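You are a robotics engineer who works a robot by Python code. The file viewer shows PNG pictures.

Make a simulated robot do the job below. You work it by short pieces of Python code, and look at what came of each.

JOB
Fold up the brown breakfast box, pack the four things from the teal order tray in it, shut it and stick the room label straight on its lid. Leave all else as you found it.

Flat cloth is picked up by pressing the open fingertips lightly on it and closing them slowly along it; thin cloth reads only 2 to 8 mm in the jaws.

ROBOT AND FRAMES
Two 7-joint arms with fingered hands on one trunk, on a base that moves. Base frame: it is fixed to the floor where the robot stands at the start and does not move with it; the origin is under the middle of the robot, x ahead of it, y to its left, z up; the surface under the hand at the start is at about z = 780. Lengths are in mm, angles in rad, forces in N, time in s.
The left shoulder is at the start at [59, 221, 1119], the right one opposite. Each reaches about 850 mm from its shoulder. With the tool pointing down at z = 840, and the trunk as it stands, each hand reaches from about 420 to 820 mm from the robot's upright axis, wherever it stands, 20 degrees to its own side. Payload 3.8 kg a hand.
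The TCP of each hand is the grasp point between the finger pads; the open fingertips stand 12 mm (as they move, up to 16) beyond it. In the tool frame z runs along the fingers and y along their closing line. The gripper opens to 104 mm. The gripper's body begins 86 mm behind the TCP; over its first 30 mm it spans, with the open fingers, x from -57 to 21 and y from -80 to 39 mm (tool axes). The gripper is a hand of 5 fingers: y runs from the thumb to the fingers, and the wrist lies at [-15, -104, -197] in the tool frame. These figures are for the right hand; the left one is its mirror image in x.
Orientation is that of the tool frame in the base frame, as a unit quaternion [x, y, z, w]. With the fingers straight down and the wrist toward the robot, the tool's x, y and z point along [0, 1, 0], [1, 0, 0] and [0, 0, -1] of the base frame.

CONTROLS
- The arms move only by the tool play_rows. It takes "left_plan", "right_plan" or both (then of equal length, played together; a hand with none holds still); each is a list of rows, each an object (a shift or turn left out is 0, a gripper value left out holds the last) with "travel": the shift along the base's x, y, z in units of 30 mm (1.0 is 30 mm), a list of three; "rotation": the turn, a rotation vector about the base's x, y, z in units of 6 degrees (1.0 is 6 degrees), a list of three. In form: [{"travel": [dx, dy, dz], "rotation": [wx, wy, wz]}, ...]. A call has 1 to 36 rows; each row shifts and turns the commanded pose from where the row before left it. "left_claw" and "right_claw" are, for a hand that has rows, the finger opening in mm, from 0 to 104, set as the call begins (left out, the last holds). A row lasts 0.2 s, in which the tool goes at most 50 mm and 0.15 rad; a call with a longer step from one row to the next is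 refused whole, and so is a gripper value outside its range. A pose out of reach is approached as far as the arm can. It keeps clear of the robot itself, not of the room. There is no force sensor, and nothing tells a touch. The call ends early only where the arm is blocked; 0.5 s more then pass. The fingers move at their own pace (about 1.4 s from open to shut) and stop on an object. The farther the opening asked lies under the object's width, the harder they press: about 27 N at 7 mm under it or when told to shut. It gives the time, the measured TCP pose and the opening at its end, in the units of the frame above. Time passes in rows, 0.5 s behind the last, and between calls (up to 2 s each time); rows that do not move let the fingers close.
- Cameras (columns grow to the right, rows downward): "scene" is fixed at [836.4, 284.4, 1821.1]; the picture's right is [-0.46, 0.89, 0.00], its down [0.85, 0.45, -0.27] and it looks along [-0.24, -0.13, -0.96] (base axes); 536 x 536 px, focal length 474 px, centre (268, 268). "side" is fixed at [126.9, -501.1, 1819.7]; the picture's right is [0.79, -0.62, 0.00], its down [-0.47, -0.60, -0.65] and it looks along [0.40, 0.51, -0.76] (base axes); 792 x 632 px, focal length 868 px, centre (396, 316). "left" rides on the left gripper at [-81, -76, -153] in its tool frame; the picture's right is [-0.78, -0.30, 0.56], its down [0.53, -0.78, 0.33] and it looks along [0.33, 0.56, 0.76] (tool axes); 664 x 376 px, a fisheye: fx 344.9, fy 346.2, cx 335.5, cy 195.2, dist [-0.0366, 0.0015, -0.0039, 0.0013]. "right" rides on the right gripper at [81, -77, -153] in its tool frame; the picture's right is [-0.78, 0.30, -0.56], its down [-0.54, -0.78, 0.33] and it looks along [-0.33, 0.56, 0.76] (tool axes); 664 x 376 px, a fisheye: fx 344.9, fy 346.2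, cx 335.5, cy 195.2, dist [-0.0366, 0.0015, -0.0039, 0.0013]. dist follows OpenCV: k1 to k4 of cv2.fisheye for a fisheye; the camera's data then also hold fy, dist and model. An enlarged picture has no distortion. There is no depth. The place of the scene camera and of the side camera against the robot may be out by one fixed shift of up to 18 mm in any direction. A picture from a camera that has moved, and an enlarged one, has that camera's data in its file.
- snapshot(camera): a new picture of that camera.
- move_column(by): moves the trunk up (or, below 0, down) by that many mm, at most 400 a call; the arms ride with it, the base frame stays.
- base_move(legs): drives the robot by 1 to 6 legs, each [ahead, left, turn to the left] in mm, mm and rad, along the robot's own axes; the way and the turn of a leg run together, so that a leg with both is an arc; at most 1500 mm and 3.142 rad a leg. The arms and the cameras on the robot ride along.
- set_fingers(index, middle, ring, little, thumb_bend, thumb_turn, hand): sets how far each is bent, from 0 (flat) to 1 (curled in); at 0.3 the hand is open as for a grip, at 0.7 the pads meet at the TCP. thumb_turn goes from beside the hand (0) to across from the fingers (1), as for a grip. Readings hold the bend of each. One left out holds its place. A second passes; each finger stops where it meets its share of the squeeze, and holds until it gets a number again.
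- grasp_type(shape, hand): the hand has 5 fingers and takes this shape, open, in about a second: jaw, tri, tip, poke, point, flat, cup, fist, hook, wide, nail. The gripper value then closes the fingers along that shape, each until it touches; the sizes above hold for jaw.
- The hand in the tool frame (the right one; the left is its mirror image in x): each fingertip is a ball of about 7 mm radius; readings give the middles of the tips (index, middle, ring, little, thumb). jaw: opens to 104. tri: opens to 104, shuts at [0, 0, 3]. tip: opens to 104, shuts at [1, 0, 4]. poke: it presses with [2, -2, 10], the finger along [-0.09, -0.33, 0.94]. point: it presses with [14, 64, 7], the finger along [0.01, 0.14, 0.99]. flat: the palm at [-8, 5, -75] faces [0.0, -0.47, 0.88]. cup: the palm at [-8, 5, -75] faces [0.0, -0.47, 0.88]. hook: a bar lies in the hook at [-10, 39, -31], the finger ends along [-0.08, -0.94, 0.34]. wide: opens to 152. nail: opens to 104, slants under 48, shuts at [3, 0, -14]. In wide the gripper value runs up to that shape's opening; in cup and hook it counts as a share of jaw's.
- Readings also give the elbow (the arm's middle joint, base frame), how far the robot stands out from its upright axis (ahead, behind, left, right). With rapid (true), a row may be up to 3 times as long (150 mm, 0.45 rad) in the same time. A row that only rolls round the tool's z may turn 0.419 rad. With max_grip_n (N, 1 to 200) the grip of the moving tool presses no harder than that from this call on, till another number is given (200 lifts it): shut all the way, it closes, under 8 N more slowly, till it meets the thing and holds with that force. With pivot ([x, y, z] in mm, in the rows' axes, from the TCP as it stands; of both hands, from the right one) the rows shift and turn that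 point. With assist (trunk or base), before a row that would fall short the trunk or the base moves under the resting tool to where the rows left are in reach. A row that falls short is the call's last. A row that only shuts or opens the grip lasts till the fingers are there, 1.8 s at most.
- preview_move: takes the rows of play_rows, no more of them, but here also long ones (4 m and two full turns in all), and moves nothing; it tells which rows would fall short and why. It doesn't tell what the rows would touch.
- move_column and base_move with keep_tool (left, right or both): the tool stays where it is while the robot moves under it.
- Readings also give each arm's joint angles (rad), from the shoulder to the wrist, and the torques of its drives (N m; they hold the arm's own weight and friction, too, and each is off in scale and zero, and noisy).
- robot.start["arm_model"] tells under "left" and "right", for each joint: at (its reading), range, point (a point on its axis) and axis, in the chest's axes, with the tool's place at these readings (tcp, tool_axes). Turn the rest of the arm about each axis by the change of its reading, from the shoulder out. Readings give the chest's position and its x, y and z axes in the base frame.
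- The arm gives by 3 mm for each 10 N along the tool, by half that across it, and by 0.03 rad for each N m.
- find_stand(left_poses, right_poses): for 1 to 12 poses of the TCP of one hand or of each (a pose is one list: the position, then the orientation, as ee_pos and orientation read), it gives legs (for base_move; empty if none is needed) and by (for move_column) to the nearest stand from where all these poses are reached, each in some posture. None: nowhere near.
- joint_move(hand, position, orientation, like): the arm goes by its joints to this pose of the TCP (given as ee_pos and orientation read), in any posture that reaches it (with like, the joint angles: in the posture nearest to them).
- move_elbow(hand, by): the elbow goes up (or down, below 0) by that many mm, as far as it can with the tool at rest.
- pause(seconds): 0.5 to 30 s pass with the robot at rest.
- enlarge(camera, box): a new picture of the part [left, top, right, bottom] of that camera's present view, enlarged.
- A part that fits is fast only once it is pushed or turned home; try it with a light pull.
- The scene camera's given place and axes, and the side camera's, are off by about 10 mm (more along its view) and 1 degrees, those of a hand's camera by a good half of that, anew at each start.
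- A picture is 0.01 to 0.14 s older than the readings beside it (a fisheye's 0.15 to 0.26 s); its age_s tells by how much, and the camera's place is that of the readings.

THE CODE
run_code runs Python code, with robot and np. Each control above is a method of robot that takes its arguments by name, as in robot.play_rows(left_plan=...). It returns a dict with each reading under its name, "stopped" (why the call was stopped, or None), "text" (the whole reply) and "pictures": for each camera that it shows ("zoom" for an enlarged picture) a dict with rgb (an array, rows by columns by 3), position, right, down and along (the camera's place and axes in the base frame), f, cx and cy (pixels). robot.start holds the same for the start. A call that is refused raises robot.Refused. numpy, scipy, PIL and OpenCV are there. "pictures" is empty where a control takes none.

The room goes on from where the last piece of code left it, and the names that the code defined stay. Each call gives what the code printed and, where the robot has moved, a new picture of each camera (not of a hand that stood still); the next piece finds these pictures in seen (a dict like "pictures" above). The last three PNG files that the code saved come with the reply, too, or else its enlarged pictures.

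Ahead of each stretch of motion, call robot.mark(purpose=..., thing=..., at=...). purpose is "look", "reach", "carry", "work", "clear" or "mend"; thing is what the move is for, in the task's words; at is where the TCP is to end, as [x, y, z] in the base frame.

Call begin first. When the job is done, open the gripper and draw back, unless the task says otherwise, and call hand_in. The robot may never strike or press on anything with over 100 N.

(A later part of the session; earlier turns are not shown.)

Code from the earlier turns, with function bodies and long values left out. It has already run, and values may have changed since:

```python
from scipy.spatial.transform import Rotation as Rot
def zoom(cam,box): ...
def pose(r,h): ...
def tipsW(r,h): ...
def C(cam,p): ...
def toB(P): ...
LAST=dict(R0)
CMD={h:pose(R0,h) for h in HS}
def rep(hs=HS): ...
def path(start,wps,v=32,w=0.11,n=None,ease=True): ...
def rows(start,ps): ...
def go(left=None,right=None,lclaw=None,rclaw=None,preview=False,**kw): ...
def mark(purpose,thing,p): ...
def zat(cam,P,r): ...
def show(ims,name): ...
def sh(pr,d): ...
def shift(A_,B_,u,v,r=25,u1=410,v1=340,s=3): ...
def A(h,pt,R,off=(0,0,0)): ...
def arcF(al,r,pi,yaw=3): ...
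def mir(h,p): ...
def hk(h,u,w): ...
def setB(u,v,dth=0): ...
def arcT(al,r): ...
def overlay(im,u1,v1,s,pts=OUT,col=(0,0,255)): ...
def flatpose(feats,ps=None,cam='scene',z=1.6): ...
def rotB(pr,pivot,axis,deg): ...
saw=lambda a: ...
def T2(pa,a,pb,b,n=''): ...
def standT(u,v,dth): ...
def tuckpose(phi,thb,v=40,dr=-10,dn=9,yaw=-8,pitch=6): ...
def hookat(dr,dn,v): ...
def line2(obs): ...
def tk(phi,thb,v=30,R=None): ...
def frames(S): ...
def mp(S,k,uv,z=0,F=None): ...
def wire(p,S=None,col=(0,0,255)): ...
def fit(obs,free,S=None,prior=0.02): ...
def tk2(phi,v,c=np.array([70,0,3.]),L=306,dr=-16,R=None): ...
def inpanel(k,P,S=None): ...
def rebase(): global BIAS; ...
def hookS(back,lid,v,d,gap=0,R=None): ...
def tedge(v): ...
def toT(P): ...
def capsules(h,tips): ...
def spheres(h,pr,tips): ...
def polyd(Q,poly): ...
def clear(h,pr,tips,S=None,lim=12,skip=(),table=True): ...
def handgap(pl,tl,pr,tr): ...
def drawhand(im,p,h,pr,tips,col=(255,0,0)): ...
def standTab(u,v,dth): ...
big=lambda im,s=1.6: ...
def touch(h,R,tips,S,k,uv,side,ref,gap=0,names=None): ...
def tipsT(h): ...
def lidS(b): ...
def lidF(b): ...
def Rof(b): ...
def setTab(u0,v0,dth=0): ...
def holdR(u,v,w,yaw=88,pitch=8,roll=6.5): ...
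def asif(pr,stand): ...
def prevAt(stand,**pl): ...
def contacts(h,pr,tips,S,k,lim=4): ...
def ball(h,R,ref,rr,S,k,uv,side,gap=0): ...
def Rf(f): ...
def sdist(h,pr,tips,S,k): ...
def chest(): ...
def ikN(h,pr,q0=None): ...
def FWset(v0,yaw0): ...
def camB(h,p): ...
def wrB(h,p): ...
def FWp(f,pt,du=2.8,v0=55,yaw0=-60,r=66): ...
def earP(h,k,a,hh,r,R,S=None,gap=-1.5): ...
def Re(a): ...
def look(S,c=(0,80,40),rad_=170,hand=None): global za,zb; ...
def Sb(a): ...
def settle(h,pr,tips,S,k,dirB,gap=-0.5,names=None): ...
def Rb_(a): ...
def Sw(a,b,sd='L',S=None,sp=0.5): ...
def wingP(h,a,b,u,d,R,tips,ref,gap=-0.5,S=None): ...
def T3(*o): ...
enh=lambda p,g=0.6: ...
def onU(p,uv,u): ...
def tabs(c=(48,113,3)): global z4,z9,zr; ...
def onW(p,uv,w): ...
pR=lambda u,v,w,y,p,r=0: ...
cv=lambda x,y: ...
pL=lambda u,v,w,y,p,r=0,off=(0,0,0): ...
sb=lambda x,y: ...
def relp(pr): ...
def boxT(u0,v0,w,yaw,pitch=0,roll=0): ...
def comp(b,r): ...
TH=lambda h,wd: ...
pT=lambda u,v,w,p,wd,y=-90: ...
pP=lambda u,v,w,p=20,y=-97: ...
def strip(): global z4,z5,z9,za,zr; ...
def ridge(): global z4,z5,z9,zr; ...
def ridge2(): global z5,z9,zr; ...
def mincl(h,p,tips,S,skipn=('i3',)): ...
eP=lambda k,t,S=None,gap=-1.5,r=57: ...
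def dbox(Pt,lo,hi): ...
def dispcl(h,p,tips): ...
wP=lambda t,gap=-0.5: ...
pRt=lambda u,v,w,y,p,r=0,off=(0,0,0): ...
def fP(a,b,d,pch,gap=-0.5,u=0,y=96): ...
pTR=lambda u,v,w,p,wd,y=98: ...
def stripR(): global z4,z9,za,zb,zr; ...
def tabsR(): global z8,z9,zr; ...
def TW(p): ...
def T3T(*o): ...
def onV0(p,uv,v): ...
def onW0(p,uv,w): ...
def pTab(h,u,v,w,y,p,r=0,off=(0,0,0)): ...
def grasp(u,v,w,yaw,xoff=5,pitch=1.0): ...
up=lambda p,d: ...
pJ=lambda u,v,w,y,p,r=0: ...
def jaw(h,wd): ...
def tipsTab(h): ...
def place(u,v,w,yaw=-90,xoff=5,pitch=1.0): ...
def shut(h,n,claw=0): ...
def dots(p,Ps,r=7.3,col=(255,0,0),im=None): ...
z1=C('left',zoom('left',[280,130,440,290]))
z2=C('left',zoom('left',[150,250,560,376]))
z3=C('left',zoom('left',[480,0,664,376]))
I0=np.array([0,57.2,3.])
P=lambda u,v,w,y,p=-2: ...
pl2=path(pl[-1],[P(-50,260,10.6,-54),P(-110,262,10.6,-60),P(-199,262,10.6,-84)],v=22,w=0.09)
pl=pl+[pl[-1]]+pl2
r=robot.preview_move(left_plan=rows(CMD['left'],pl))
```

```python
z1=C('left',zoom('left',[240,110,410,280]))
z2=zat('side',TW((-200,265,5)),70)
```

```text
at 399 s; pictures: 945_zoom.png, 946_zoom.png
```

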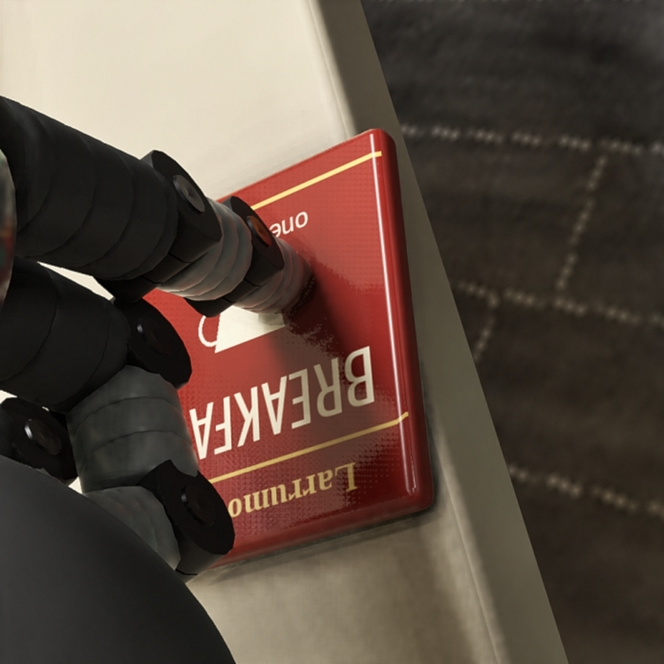

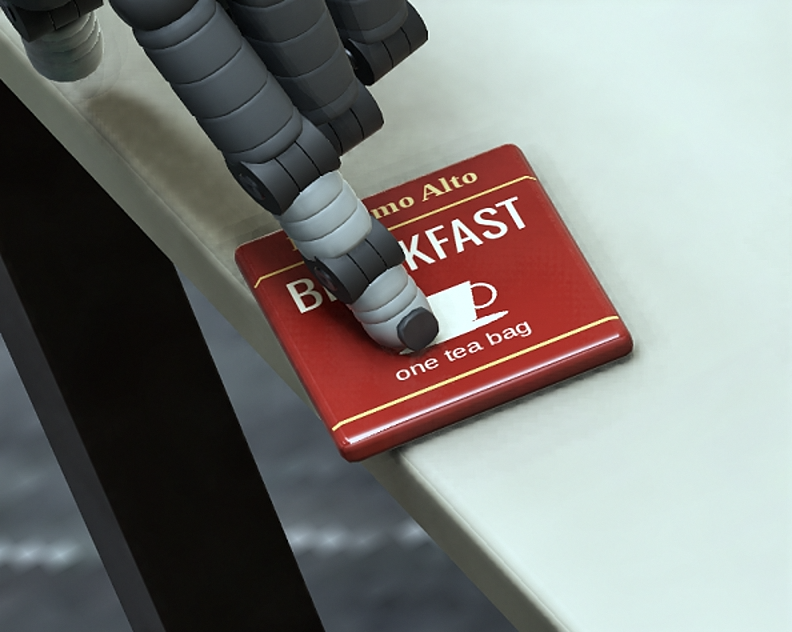

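```python
print('L bag',[onW0(z1,uv,6) for uv in [(378,128),(418,505),(235,556)]])
print('L edge',[onW0(z1,uv,0) for uv in [(312,20),(335,110),(455,530),(492,650)]])
sb=[onW0(z2,uv,6) for uv in [(342,455),(634,338),(516,142),(234,248)]]
print('S bag',sb,np.mean(sb,0))
print('S edge',[onW0(z2,uv,0) for uv in [(400,457),(565,628),(100,140)]])
```

```text
L bag [array([-226. ,  242.9,    6. ]), array([-214.3,  311. ,    6. ]), array([-179. ,  304.6,    6. ])]
L edge [array([-216.5,  204.6,    0. ]), array([-216.,  228.,    0.]), array([-216.3,  314.7,    0. ]), array([-216.7,  334.1,    0. ])]
S bag [array([-227.9,  237.3,    6. ]), array([-166.6,  227. ,    6. ]), array([-154.6,  295.6,    6. ]), array([-214.6,  306.6,    6. ])] [-190.93  266.62    6.  ]
S edge [array([-217.8,  235.1,    0. ]), array([-217.3,  170.2,    0. ]), array([-217.9,  362.4,    0. ])]
at 399 s; pictures: none, as the robot has not moved
```

```python
pl=path(CMD['left'],[P(-196,264,21,-85),P(-146,289,21,-88),P(-142,290,8.6,-88)],v=22)
pl+=path(pl[-1],[P(-170.5,290,8.6,-88)],v=9)
mark('mend','tea bag',pl[-1][0]); go(left=pl); rep(['left']); print(tipsTab('left'))
z1=C('left',zoom('left',[240,80,430,270]))
z2=zat('side',TW((-200,265,5)),70)
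```

```text
left tcp [-154.4  243.7   14. ] ypr [-88.1  -1.8   0.1] err [-0.9  0.6  0.4] [-0.2 -0.1 -0.1] w 94.8 tip q [-0.02  1.06 -0.24  2.01 -1.62  1.2   1.97]
   tips [[-153.9, 188.9, 7.5], [-144.4, 245.2, 61.4], [-129.2, 249.5, 68.4], [-118.4, 251.3, 75.2], [-156.6, 302.7, 13.2]]
[[-172.9, 292.9, 7.5], [-163.4, 349.2, 61.4], [-148.2, 353.5, 68.4], [-137.4, 355.3, 75.2], [-175.6, 406.7, 13.2]]
at 403 s; pictures: scene, left, side, 948_zoom.png, 949_zoom.png
```

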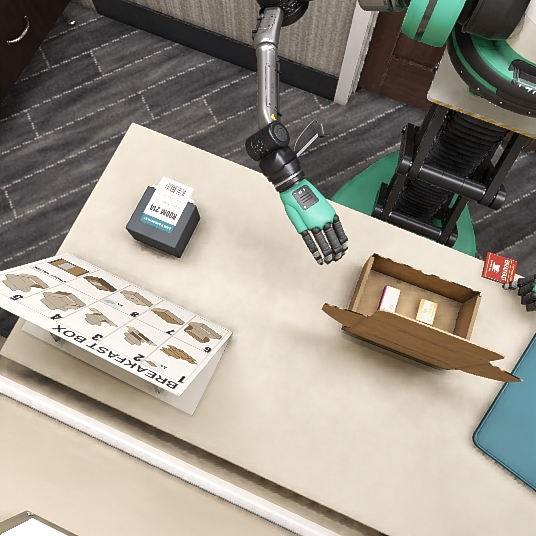

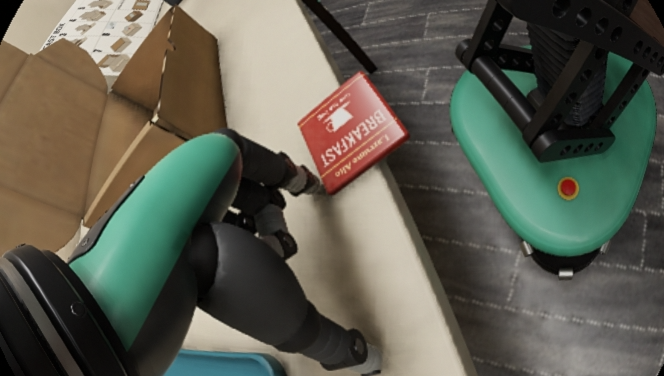

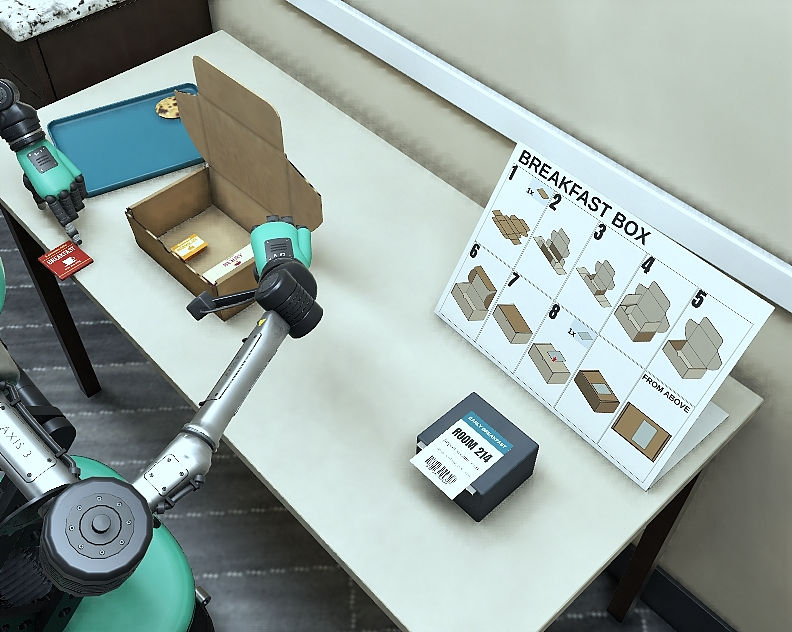

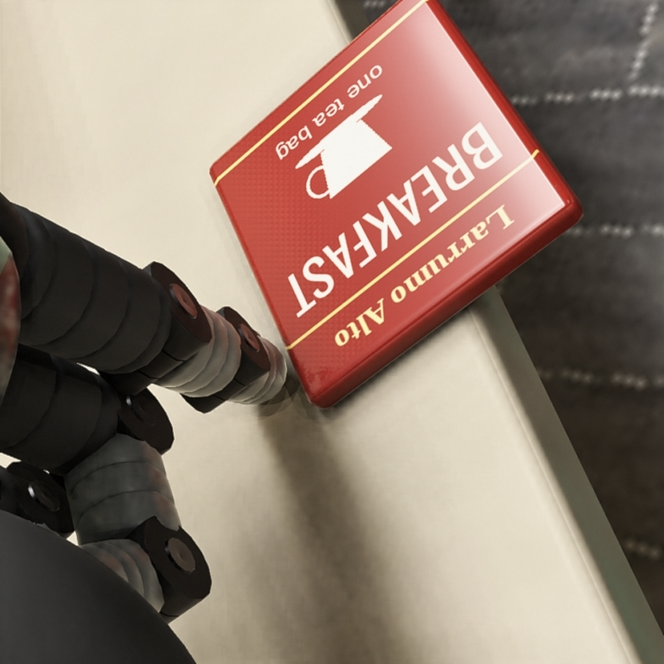

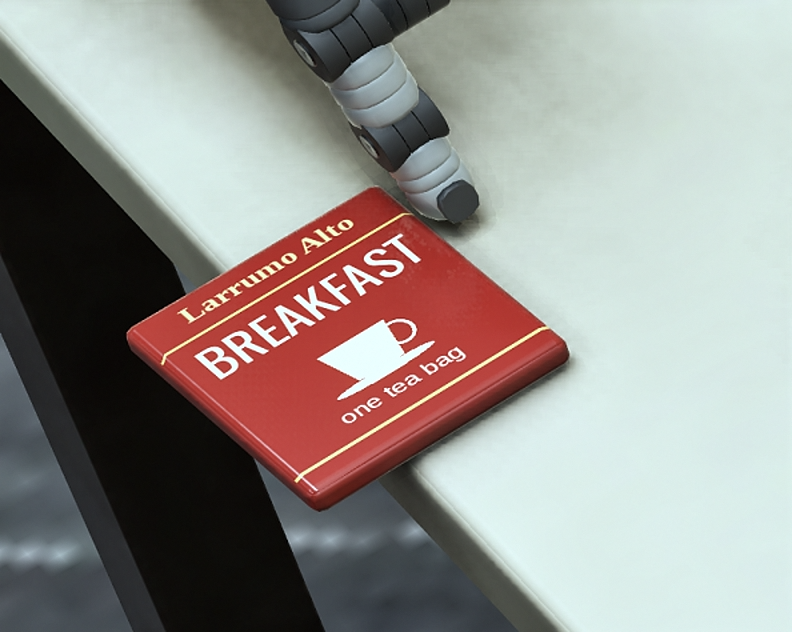

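```python
z3=C('left',zoom('left',[280,50,430,200]))
print('L bag',[onW0(z1,uv,6) for uv in [(209,166),(316,398),(576,200)]])
print('L edge',[onW0(z1,uv,0) for uv in [(335,15),(475,310),(560,490),(630,630)]])
sb=[onW0(z2,uv,6) for uv in [(318,503),(570,345),(377,184),(126,332)]]
print('S bag',sb,np.mean(sb,0))
print('S edge',[onW0(z2,uv,0) for uv in [(412,470),(565,628),(100,140)]])
```

```text
L bag [array([-179.3,  239.1,    6. ]), array([-185.4,  306.9,    6. ]), array([-244.,  302.,    6.])]
L edge [array([-217.7,  218.8,   -0. ]), array([-218.5,  305.6,    0. ]), array([-218.7,  344.5,    0. ]), array([-219.4,  369.9,    0. ])]
S bag [array([-238.3,  228.4,    6. ]), array([-177.4,  234.1,    6. ]), array([-182.9,  303.9,    6. ]), array([-243.3,  299.1,    6. ])] [-210.48  266.38    6.  ]
S edge [array([-217.8,  230.1,    0. ]), array([-217.3,  170.2,    0. ]), array([-217.9,  362.4,    0. ])]
at 405 s; pictures: 951_zoom.png
```

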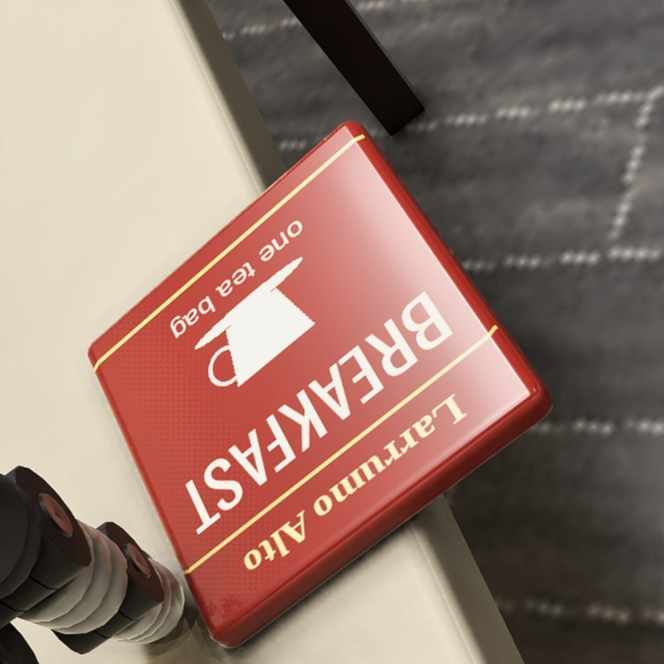

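```python
gH=pTab('left',-228.3,267.5,24,-85,0,0)
pl=path(CMD['left'],[P(-167,290,22,-88),gH],v=26)
r=robot.preview_move(left_plan=rows(CMD['left'],pl+[up(gH,-19)])); print(len(pl),r['text'][:30])
if 'every row' in r['text']:
    mark('reach','tea bag',up(gH,-18)[0]); go(left=pl,lclaw=88); rep(['left']); print(tipsTab('left'))
    z1=C('left',zoom('left',[250,150,450,376]))
    z2=zat('side',TW((-215,265,5)),70)
```

```text
7 every row is in reach
left fin
left tcp [-210.4  163.2   23.2] ypr [-85.1   0.1   0.3] err [-1.1 -0.3 -0.8] [-0.1 -0.4 -0.1] w 89.5 tip q [-0.14  1.05 -0.3   2.28 -1.83  1.07  2.26]
   tips [[-206.5, 113.1, 20.2], [-202.4, 168.7, 70.1], [-186.8, 172.1, 79.8], [-174.9, 175.4, 85.3], [-214.6, 214.5, 20.1]]
[[-225.5, 217.1, 20.2], [-221.4, 272.7, 70.1], [-205.8, 276.1, 79.8], [-193.9, 279.4, 85.3], [-233.6, 318.5, 20.1]]
at 409 s; pictures: scene, left, side, 954_zoom.png, 955_zoom.png
```

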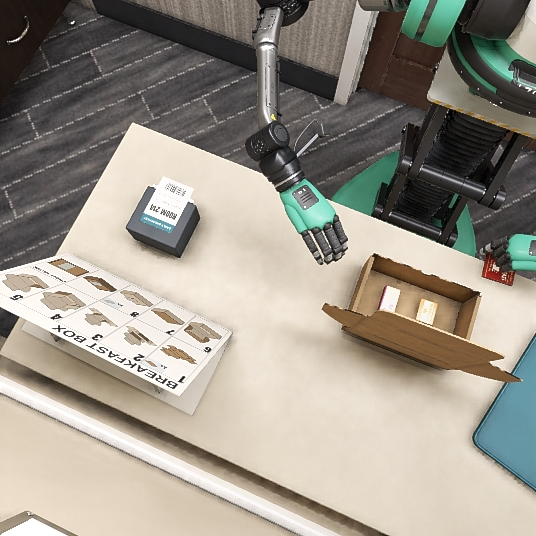

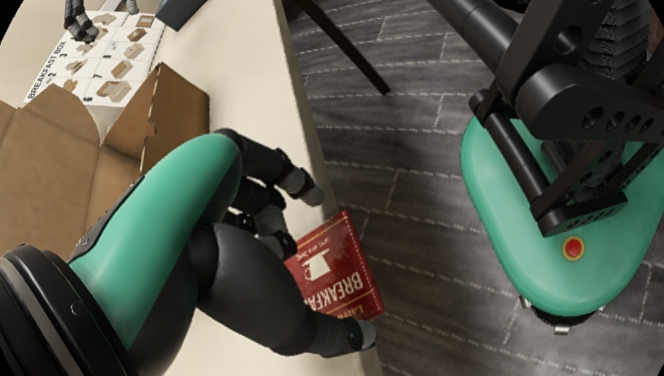

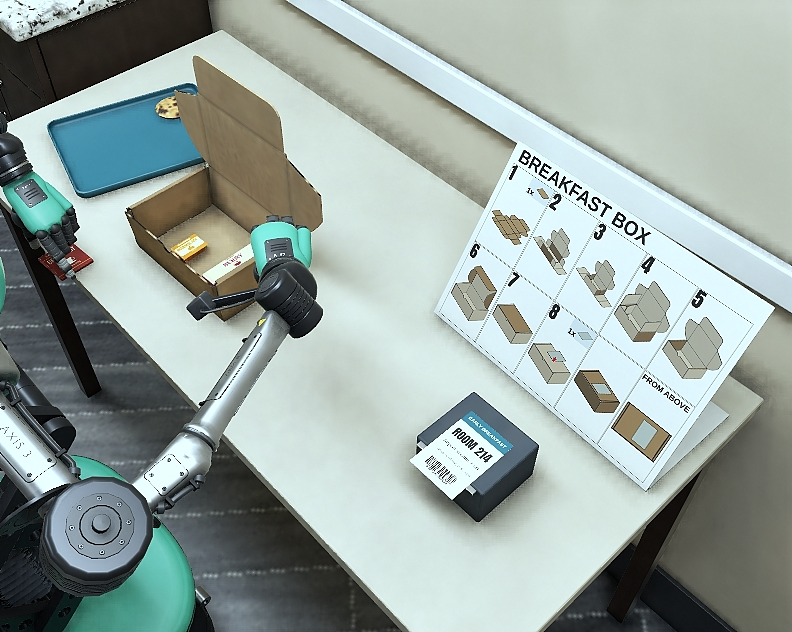

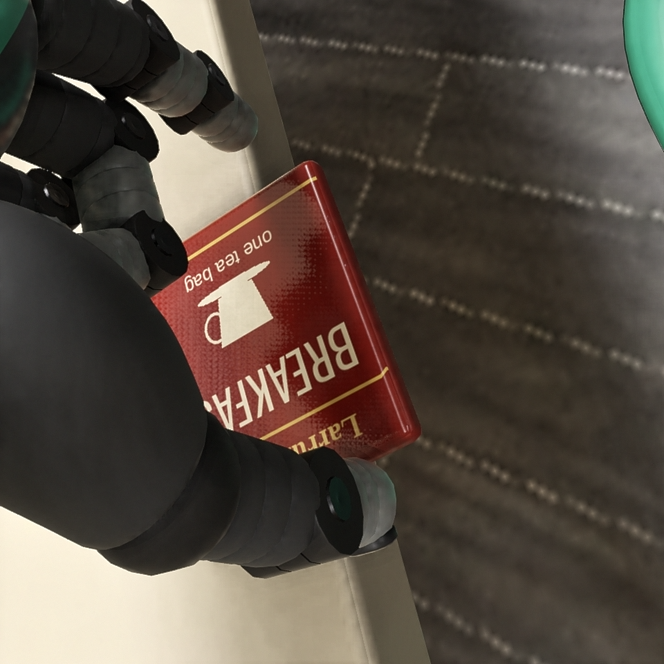

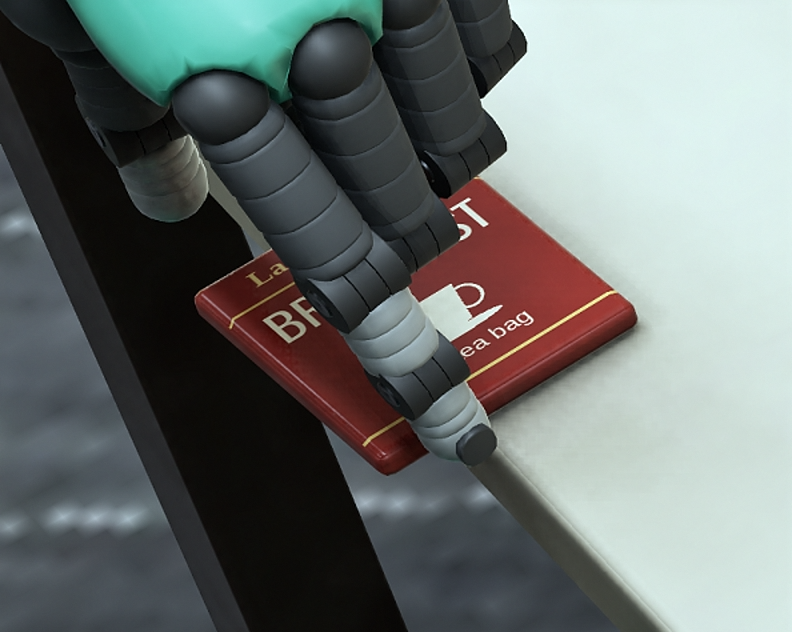

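```python
print('L bag',[onW0(z1,uv,6) for uv in [(309,160),(411,435)]],'tips',onW0(z1,(232,126),20.2),onW0(z1,(357,502),20.1))
print('L edge',[onW0(z1,uv,0) for uv in [(215,20),(255,170),(352,580),(372,655)]])
print('S bag',[onW0(z2,uv,6) for uv in [(387,467),(637,309),(195,296)]],'tips',onW0(z2,(452,430),20.2),onW0(z2,(166,181),20.1))
```

```text
L bag [array([-237.8,  235. ,    6. ]), array([-242.8,  302.7,    6. ])] tips [-227.4  224.9   20.2] [-234.9  313.3   20.1]
L edge [array([-218. ,  173.8,    0. ]), array([-219.1,  225.9,    0. ]), array([-218.3,  323.4,    0. ]), array([-218.6,  336.8,    0. ])]
S bag [array([-238.1,  228.3,    6. ]), array([-177.6,  234.2,    6. ]), array([-243.2,  299. ,    6. ])] tips [-227.2  214.    20.2] [-235.   318.1   20.1]
at 409 s; pictures: none, as the robot has not moved
```

```python
gP=pTab('left',-227.6,267.0,5.8,-85,0,0)
go(left=path(CMD['left'],[gP],v=9))
print(tipsTab('left'))
print(shut('left',8)); rep(['left']); print(tipsTab('left'))
z1=C('left',zoom('left',[250,150,450,376]))
z2=zat('side',TW((-215,265,5)),70)
```

```text
[[-225.6, 216.4, 1.8], [-221.4, 272.4, 52.9], [-205.7, 275.7, 62.6], [-193.9, 279.0, 68.0], [-233.8, 318.5, 3.1]]
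63.5
left tcp [-210.5  163.1    6.3] ypr [-85.1  -0.1   0.4] err [-1.9  0.1  0.5] [ 0.1 -0.3 -0.1] w 63.5 tip q [-0.14  1.02 -0.33  2.24 -1.86  1.06  2.23]
   tips [[-206.4, 125.5, 2.0], [-202.1, 166.9, 58.7], [-186.3, 171.8, 66.5], [-176.2, 172.9, 72.7], [-214.0, 204.7, 3.5]]
[[-225.4, 229.5, 2.0], [-221.1, 270.9, 58.7], [-205.3, 275.8, 66.5], [-195.2, 276.9, 72.7], [-233.0, 308.7, 3.5]]
at 412 s; pictures: scene, left, side, 959_zoom.png, 960_zoom.png
```

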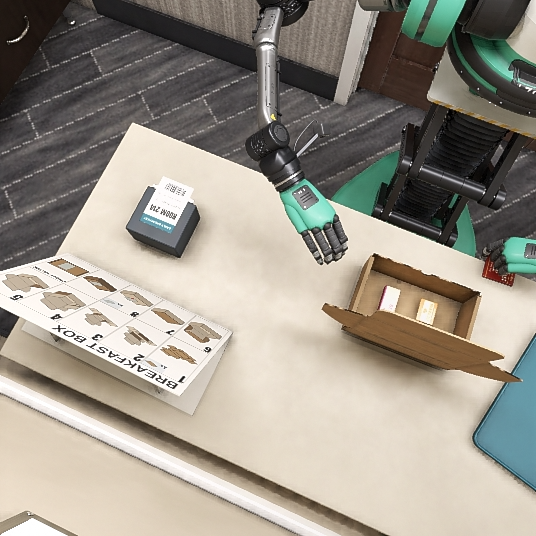

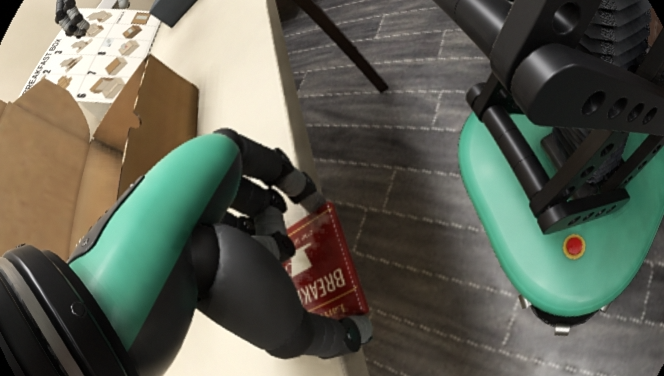

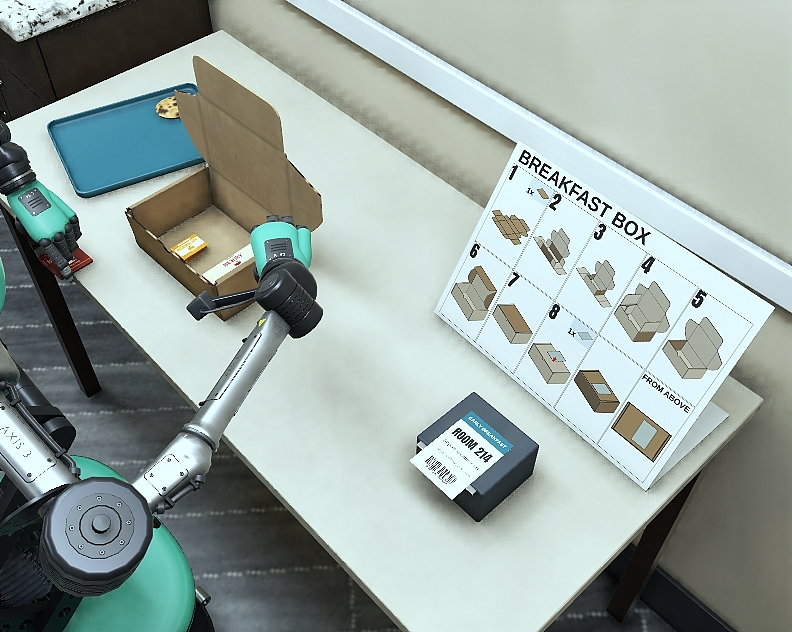

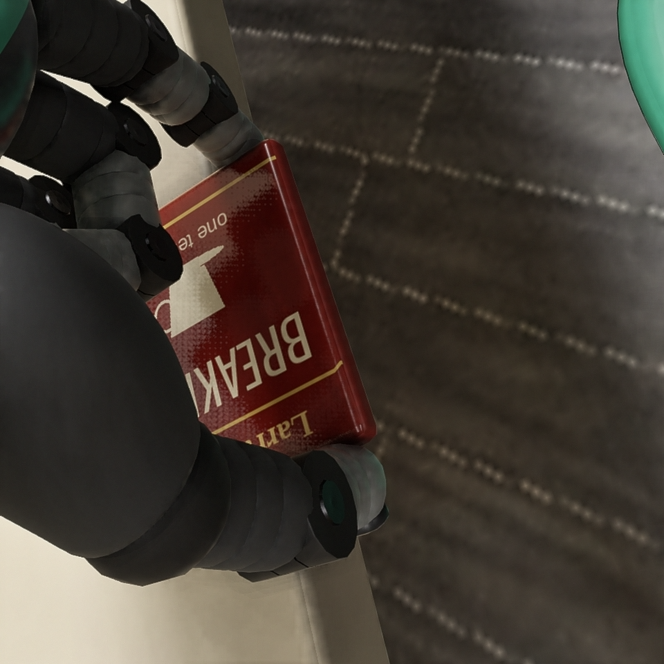

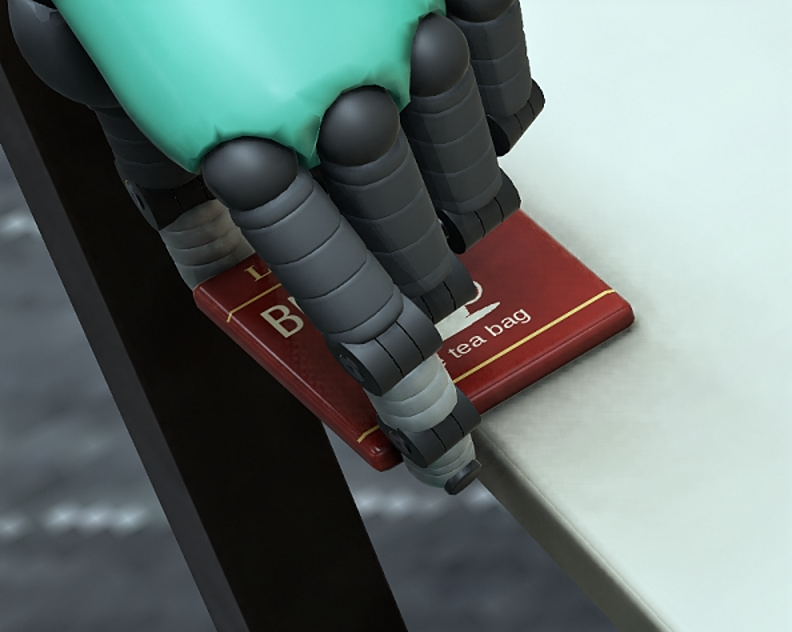

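```python
p,R=pose(LAST,'left'); tl=(tipsW(LAST,'left')-p)@R
g0=CMD['left']
wp=[sh(g0,(3,0,14)),sh(g0,(45,0,50)),pL(-95,145,108,-86,0),pL(-25,80,120,-88,0),pL(8,43,92,-88,0),pL(13,41,50,-88,0),pL(13,41,15.5,-88,0)]
pl=[sh(g0,(0,0,4))]+path(sh(g0,(0,0,4)),wp,v=30)
for i,q in enumerate(pl): print(i,toB(q[0]).round(0),clear('left',q,tl,lim=11))
r=robot.preview_move(left_plan=rows(CMD['left'],pl)); print(len(pl),r['text'][:30])
```

```text
0 [-209.  163.   10.] {'table:i3': 3, 'table:t3': 10}
1 [-208.  163.   14.] {'table:i3': 5, 'table:t3': 11}
2 [-203.  163.   25.] {}
3 [-188.  163.   39.] {}
4 [-164.  163.   55.] {}
5 [-142.  160.   75.] {}
6 [-120.  154.   94.] {}
7 [-98. 146. 107.] {}
8 [-77. 134. 113.] {}
9 [-55. 114. 117.] {}
10 [-35.  91. 120.] {}
11 [-17.  71. 118.] {}
12 [  2.  49. 103.] {}
13 [10. 42. 82.] {'lid:palm': 8}
14 [13. 41. 53.] {'lid:palm': 6}
15 [13. 41. 32.] {'lid:palm': 6, 'dustL:wrist': 6}
16 [13. 41. 20.] {'dustL:wrist': 5, 'lid:palm': 6, 'bot:t3': 7, 'bot:i3': 7, 'table:i3': 8, 'table:t3': 9}
17 [13. 41. 15.] {'bot:i3': 2, 'bot:t3': 3, 'table:i3': 4, 'dustL:wrist': 5, 'table:t3': 5, 'lid:palm': 7}
18 every row is in reach
left fin
at 412 s; pictures: scene, side
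```

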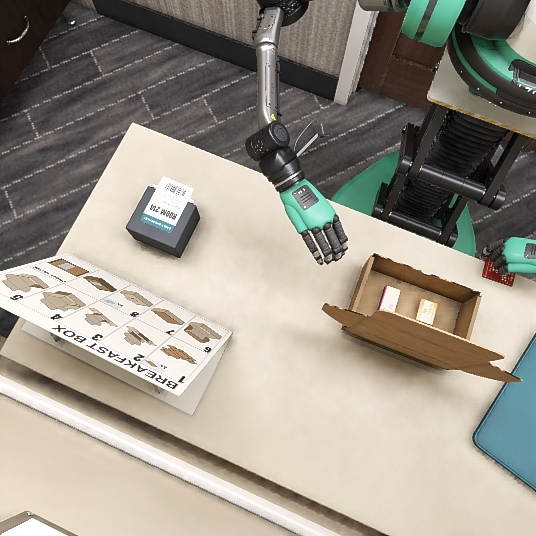

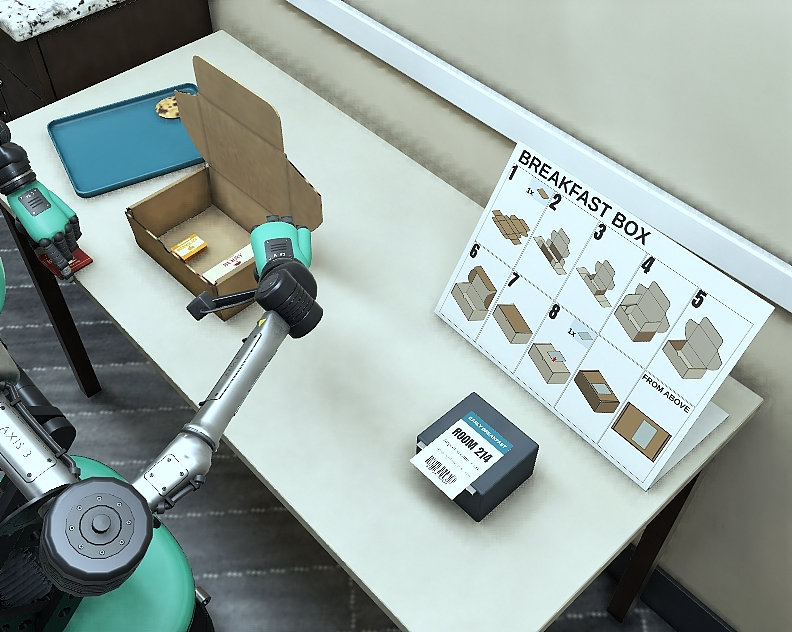

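```python
wp=[sh(g0,(3,0,14)),sh(g0,(32,2,50)),pL(-140,162,118,-86,0),pL(-70,120,140,-87,0),pL(-12,62,132,-88,0),pL(9,43,95,-88,0),pL(13,41,50,-88,0),pL(13,41,15.5,-88,0)]
pl=[sh(g0,(0,0,4))]+path(sh(g0,(0,0,4)),wp,v=32)
r=robot.preview_move(left_plan=rows(CMD['left'],pl)); print(len(pl),r['text'][:30])
if 'every row' in r['text']:
    mark('carry','tea bag',pl[-1][0]); go(left=pl); rep(['left'])
```

```text
19 every row is in reach
left fin
left tcp [12.  41.3 16.1] ypr [-88.2   0.1  -0.2] err [-1.   0.3  0.6] [-0.1  0.2 -0.2] w 64.2 tip q [ 0.76  0.36 -0.75  1.35 -1.92  1.3   2.13]
   tips [[14.0, 3.6, 12.6], [21.3, 43.6, 74.3], [37.1, 46.1, 81.0], [49.5, 47.8, 86.7], [8.1, 83.8, 12.5]]
at 416 s; pictures: scene, left, side
```

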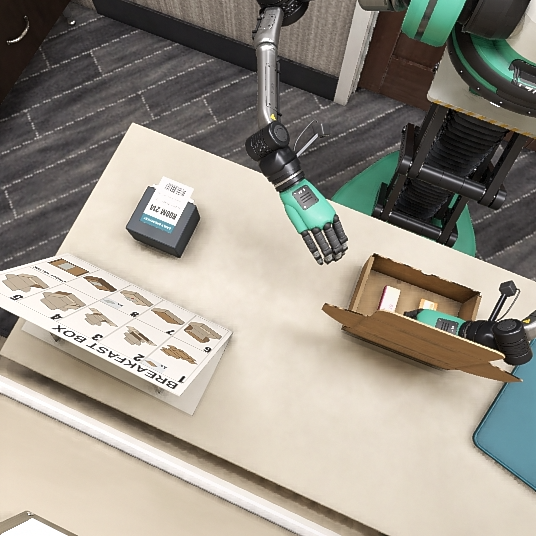

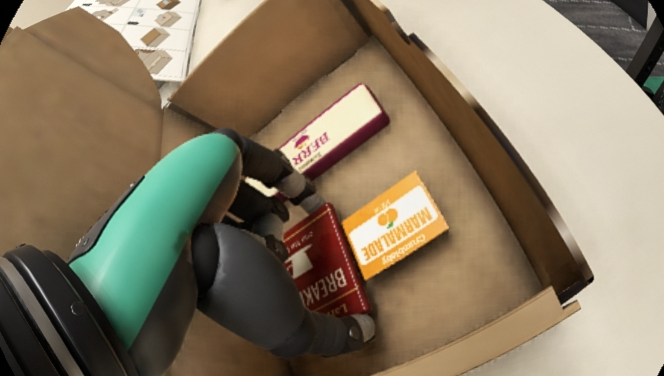

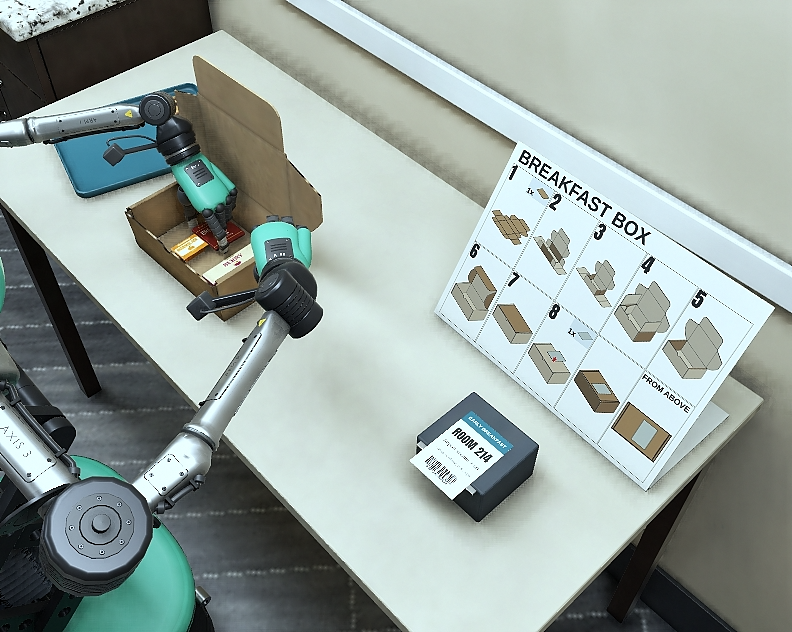

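```python
ck=(149,498)
def P7(q): return list(map(float,q[0]))+list(map(float,Rot.from_matrix(q[1]).as_quat()))
for yw in (-25,-35,-47,-60):
    g=grasp(ck[0],ck[1],11,yw,2.5,0.6)
    pl=path(CMD['left'],[pL(0,45,115,-88,0),pTab('left',-15,300,122,-75,0),up(g,50),g],v=70,w=0.2)
    r=robot.preview_move(left_plan=rows(CMD['left'],pl)); print(yw,len(pl),r['text'][:420].replace('\n',' | '))
    print('   ',ikN('left',g)[:3], robot.find_stand(left_poses=[P7(g),P7(up(g,60))]).get('text'))
print(LAST['trunk travel left (down, up)'],LAST['chest position'],LAST['chest axes'],LAST['robot x, y, heading'])
```

```text
-25 12 every row is in reach | left fingertips at the last pose, as now bent (base frame): [[729.0, 855.0, 792.0], [694.0, 877.0, 853.0], [698.0, 892.0, 860.0], [701.0, 904.0, 866.0], [654.0, 880.0, 792.0]]
    (array([ 1.02,  0.58, -0.61,  0.61, -1.85,  0.92,  2.33]), np.float64(0.0), np.float64(0.0)) legs: [[75.0, 0.0, 0.0]]
by: -100.0
-35 12 every row is in reach | left fingertips at the last pose, as now bent (base frame): [[727.0, 849.0, 792.0], [696.0, 877.0, 853.0], [702.0, 892.0, 860.0], [707.0, 903.0, 866.0], [656.0, 888.0, 792.0]]
    (array([ 1.26,  0.48, -1.06,  0.19, -1.3 ,  0.96,  1.9 ]), np.float64(1.4), np.float64(0.2)) legs: [[75.0, 0.0, 0.0]]
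by: -100.0
-47 12 left hand would fall short: row 10, 11, 12 (row 10: the arm is stretched; short by 12.0 mm and 0.035 rad; the last pose is in reach with the trunk moved by -150.0 mm; with assist the robot looks for a place from which the rows are in reach) | left fingertips at the last pose, as now bent (base frame): [[721.0, 843.0, 792.0], [697.0, 877.0, 853.0], [706.0, 890.0, 860.0], [714.0, 899.0, 866.0], [661.0, 895.0, 792.0]]
    (array([ 1.17,  0.56, -0.84,  0.39, -1.49,  1.1 ,  1.82]), np.float64(25.7), np.float64(0.9)) legs: [[75.0, 75.0, 0.0]]
by: -100.0
-60 12 left hand would fall short: row 9, 10, 11, 12 (row 9: the arm is stretched; short by 11.0 mm and 0.0 rad; the last pose is in reach with the trunk moved by -200.0 mm; with assist the robot looks for a place from which the rows are in reach) | left fingertips at the last pose, as now bent (base frame): [[715.0, 838.0, 792.0], [698.0, 876.0, 853.0], [710.0, 886.0, 860.0], [720.0, 894.0, 866.0], [667.0, 902.0, 792.0]]
    (array([ 1.19,  0.51, -0.69,  0.33, -1.64,  1.28,  1.61]), np.float64(48.9), np.float64(2.2)) legs: [[150.0, 0.0, 0.0]]
by: -100.0
[-266.0, 190.0] [67.7, 430.6, 1194.7] [[0.9924, 0.0776, -0.096], [-0.0779, 0.997, 0.0001], [0.0957, 0.0074, 0.9954]] [71.3, 427.7, 0.076]
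at 416 s; pictures: scene, side
```

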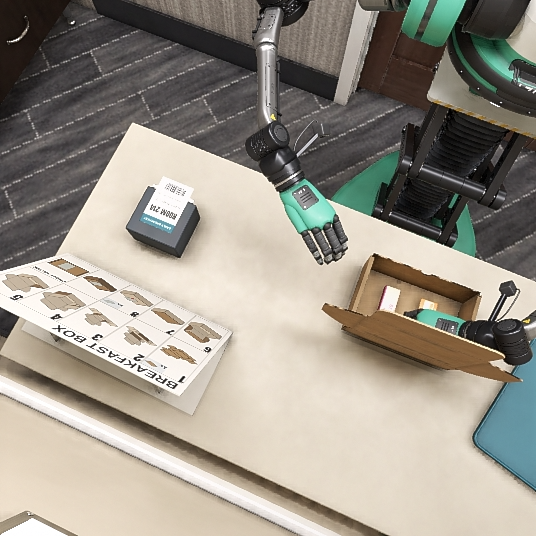

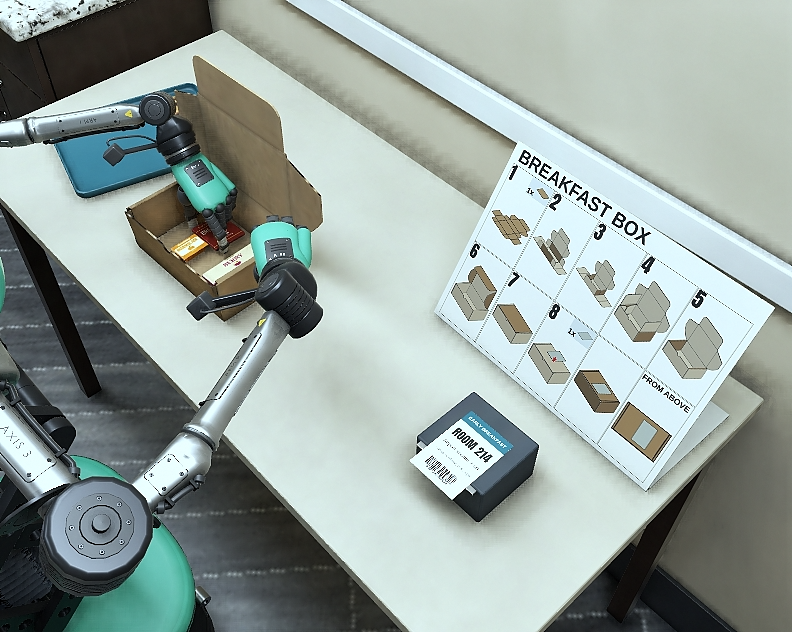

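```python
g0=CMD['left']
gK=pTab('left',143,494,58,-30,0,0)
pl=[sh(g0,(1,0,-2.5)),sh(g0,(1,0,-2.5)),sh(g0,(1,0,-2.5))]
pl+=path(pl[-1],[pL(11,41,55,-88,0),pL(0,48,110,-88,0),pL(-12,130,122,-84,0),pTab('left',-5,345,118,-66,0),pTab('left',95,455,85,-40,0),gK],v=40,w=0.13)
t2=tl.copy(); t2[0,1]+=8; t2[4,1]-=8
for i,q in enumerate(pl): print(i,toB(q[0]).round(0),clear('left',q,t2,lim=11))
r=robot.preview_move(left_plan=rows(CMD['left'],pl)); print(len(pl),r['text'][:30])
if 'every row' in r['text']:
    mark('clear','tea bag',pl[7][0]); go(left=pl[:8],lclaw=82) if False else None
```

```text
0 [14. 41. 13.] {'bot:i3': 0, 'bot:t3': 1, 'table:t3': 2, 'table:i3': 2, 'dustL:wrist': 4, 'lid:palm': 6, 'inL:t2': 9, 'lid:l1': 11}
1 [14. 41. 13.] {'bot:i3': 0, 'bot:t3': 1, 'table:t3': 2, 'table:i3': 2, 'dustL:wrist': 4, 'lid:palm': 6, 'inL:t2': 9, 'lid:l1': 11}
2 [14. 41. 13.] {'bot:i3': 0, 'bot:t3': 1, 'table:t3': 2, 'table:i3': 2, 'dustL:wrist': 4, 'lid:palm': 6, 'inL:t2': 9, 'lid:l1': 11}
3 [14. 41. 18.] {'dustL:wrist': 4, 'bot:i3': 5, 'bot:t3': 6, 'lid:palm': 6, 'table:t3': 7, 'table:i3': 7, 'inL:t2': 9, 'lid:l1': 11}
4 [13. 41. 33.] {'lid:palm': 6, 'dustL:wrist': 6, 'inL:t2': 9}
5 [11. 41. 58.] {'lid:palm': 8, 'inL:t2': 9}
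6 [ 4. 44. 97.] {'stripL:t3': 11, 'inL:t3': 11}
7 [ -3.  56. 114.] {}
8 [-10.  93. 120.] {}
9 [-12. 134. 122.] {}
10 [ -6. 170. 121.] {}
11 [  3. 206. 120.] {}
12 [ 13. 239. 118.] {}
13 [ 29. 268. 114.] {}
14 [ 52. 295. 108.] {}
15 [ 79. 320.  99.] {}
16 [106. 344.  88.] {}
17 [130. 365.  77.] {}
18 [148. 379.  67.] {}
19 [158. 387.  60.] {}
20 [162. 390.  58.] {}
21 every row is in reach
left fin
at 416 s; pictures: scene, side
```

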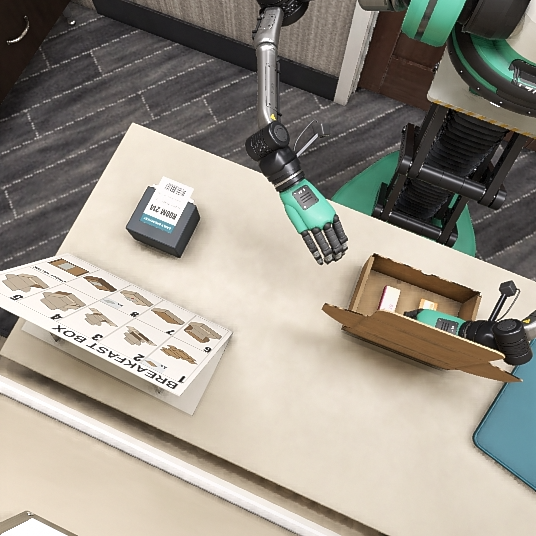

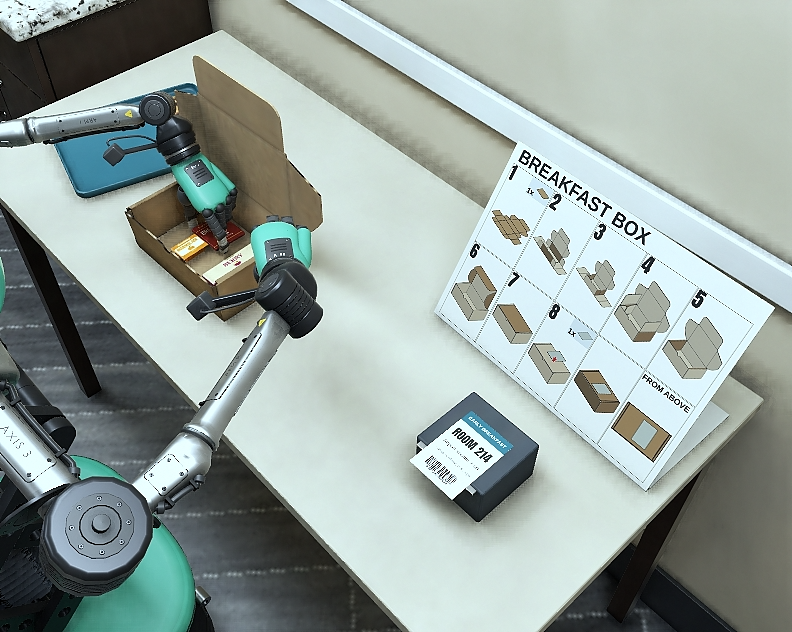

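```python
mark('clear','tea bag',pl[0][0]); go(left=[sh(g0,(1,0,-2))]*2,lclaw=82,max_grip_n=200)
print(LAST['left_gripper_width'])
if LAST['left_gripper_width']>74:
    mark('reach','cookie',gK[0]); go(left=pl[3:]); rep(['left']); print(tipsTab('left'))
    z1=zat('left',TW((149,498,8)),60); z2=zat('side',TW((149,498,8)),70)
```

```text
72.9
at 417 s; pictures: scene, left, side
```

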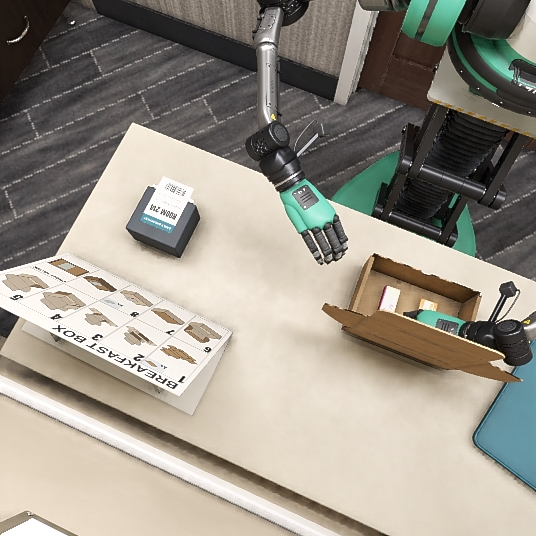

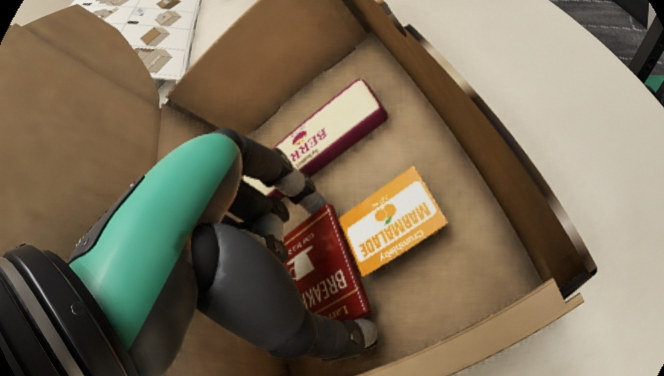

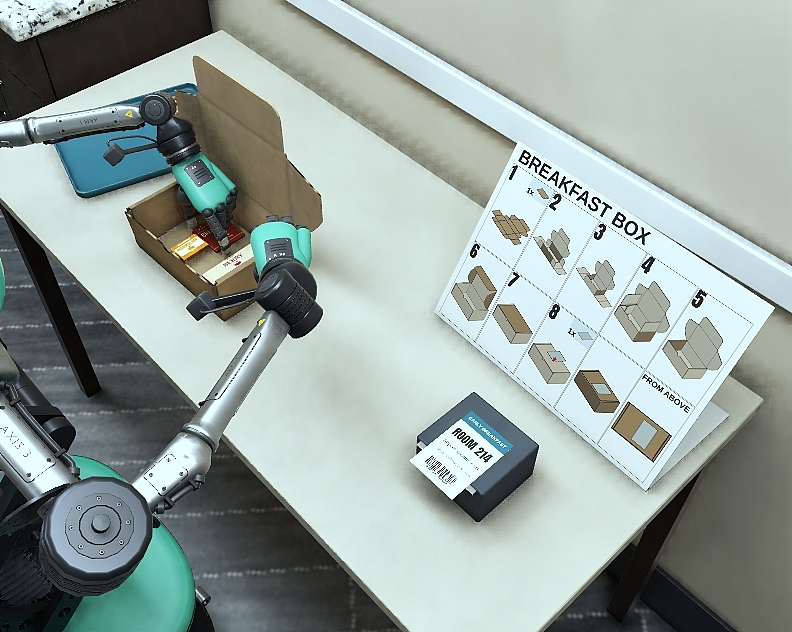

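```python
mark('reach','cookie',gK[0]); go(left=pl[3:]); rep(['left']); print(tipsTab('left'))
z1=zat('left',TW((149,498,8)),60); z2=zat('side',TW((149,498,8)),70)
```

```text
left tcp [162.9 389.6  57.8] ypr [-30.    0.1  -0.1] err [ 0.9 -0.4 -0.2] [-0.1 -0.1 -0. ] w 81.6 tip q [ 1.01  0.59 -0.45  0.73 -1.97  1.09  2.32]
   tips [[204.1, 365.4, 53.8], [163.9, 399.0, 105.3], [169.5, 414.2, 112.3], [174.1, 424.7, 119.6], [120.9, 414.6, 54.6]]
[[185.1, 469.4, 53.8], [144.9, 503.0, 105.3], [150.5, 518.2, 112.3], [155.1, 528.7, 119.6], [101.9, 518.6, 54.6]]
at 421 s; pictures: scene, left, side, 982_zoom.png, 983_zoom.png
```

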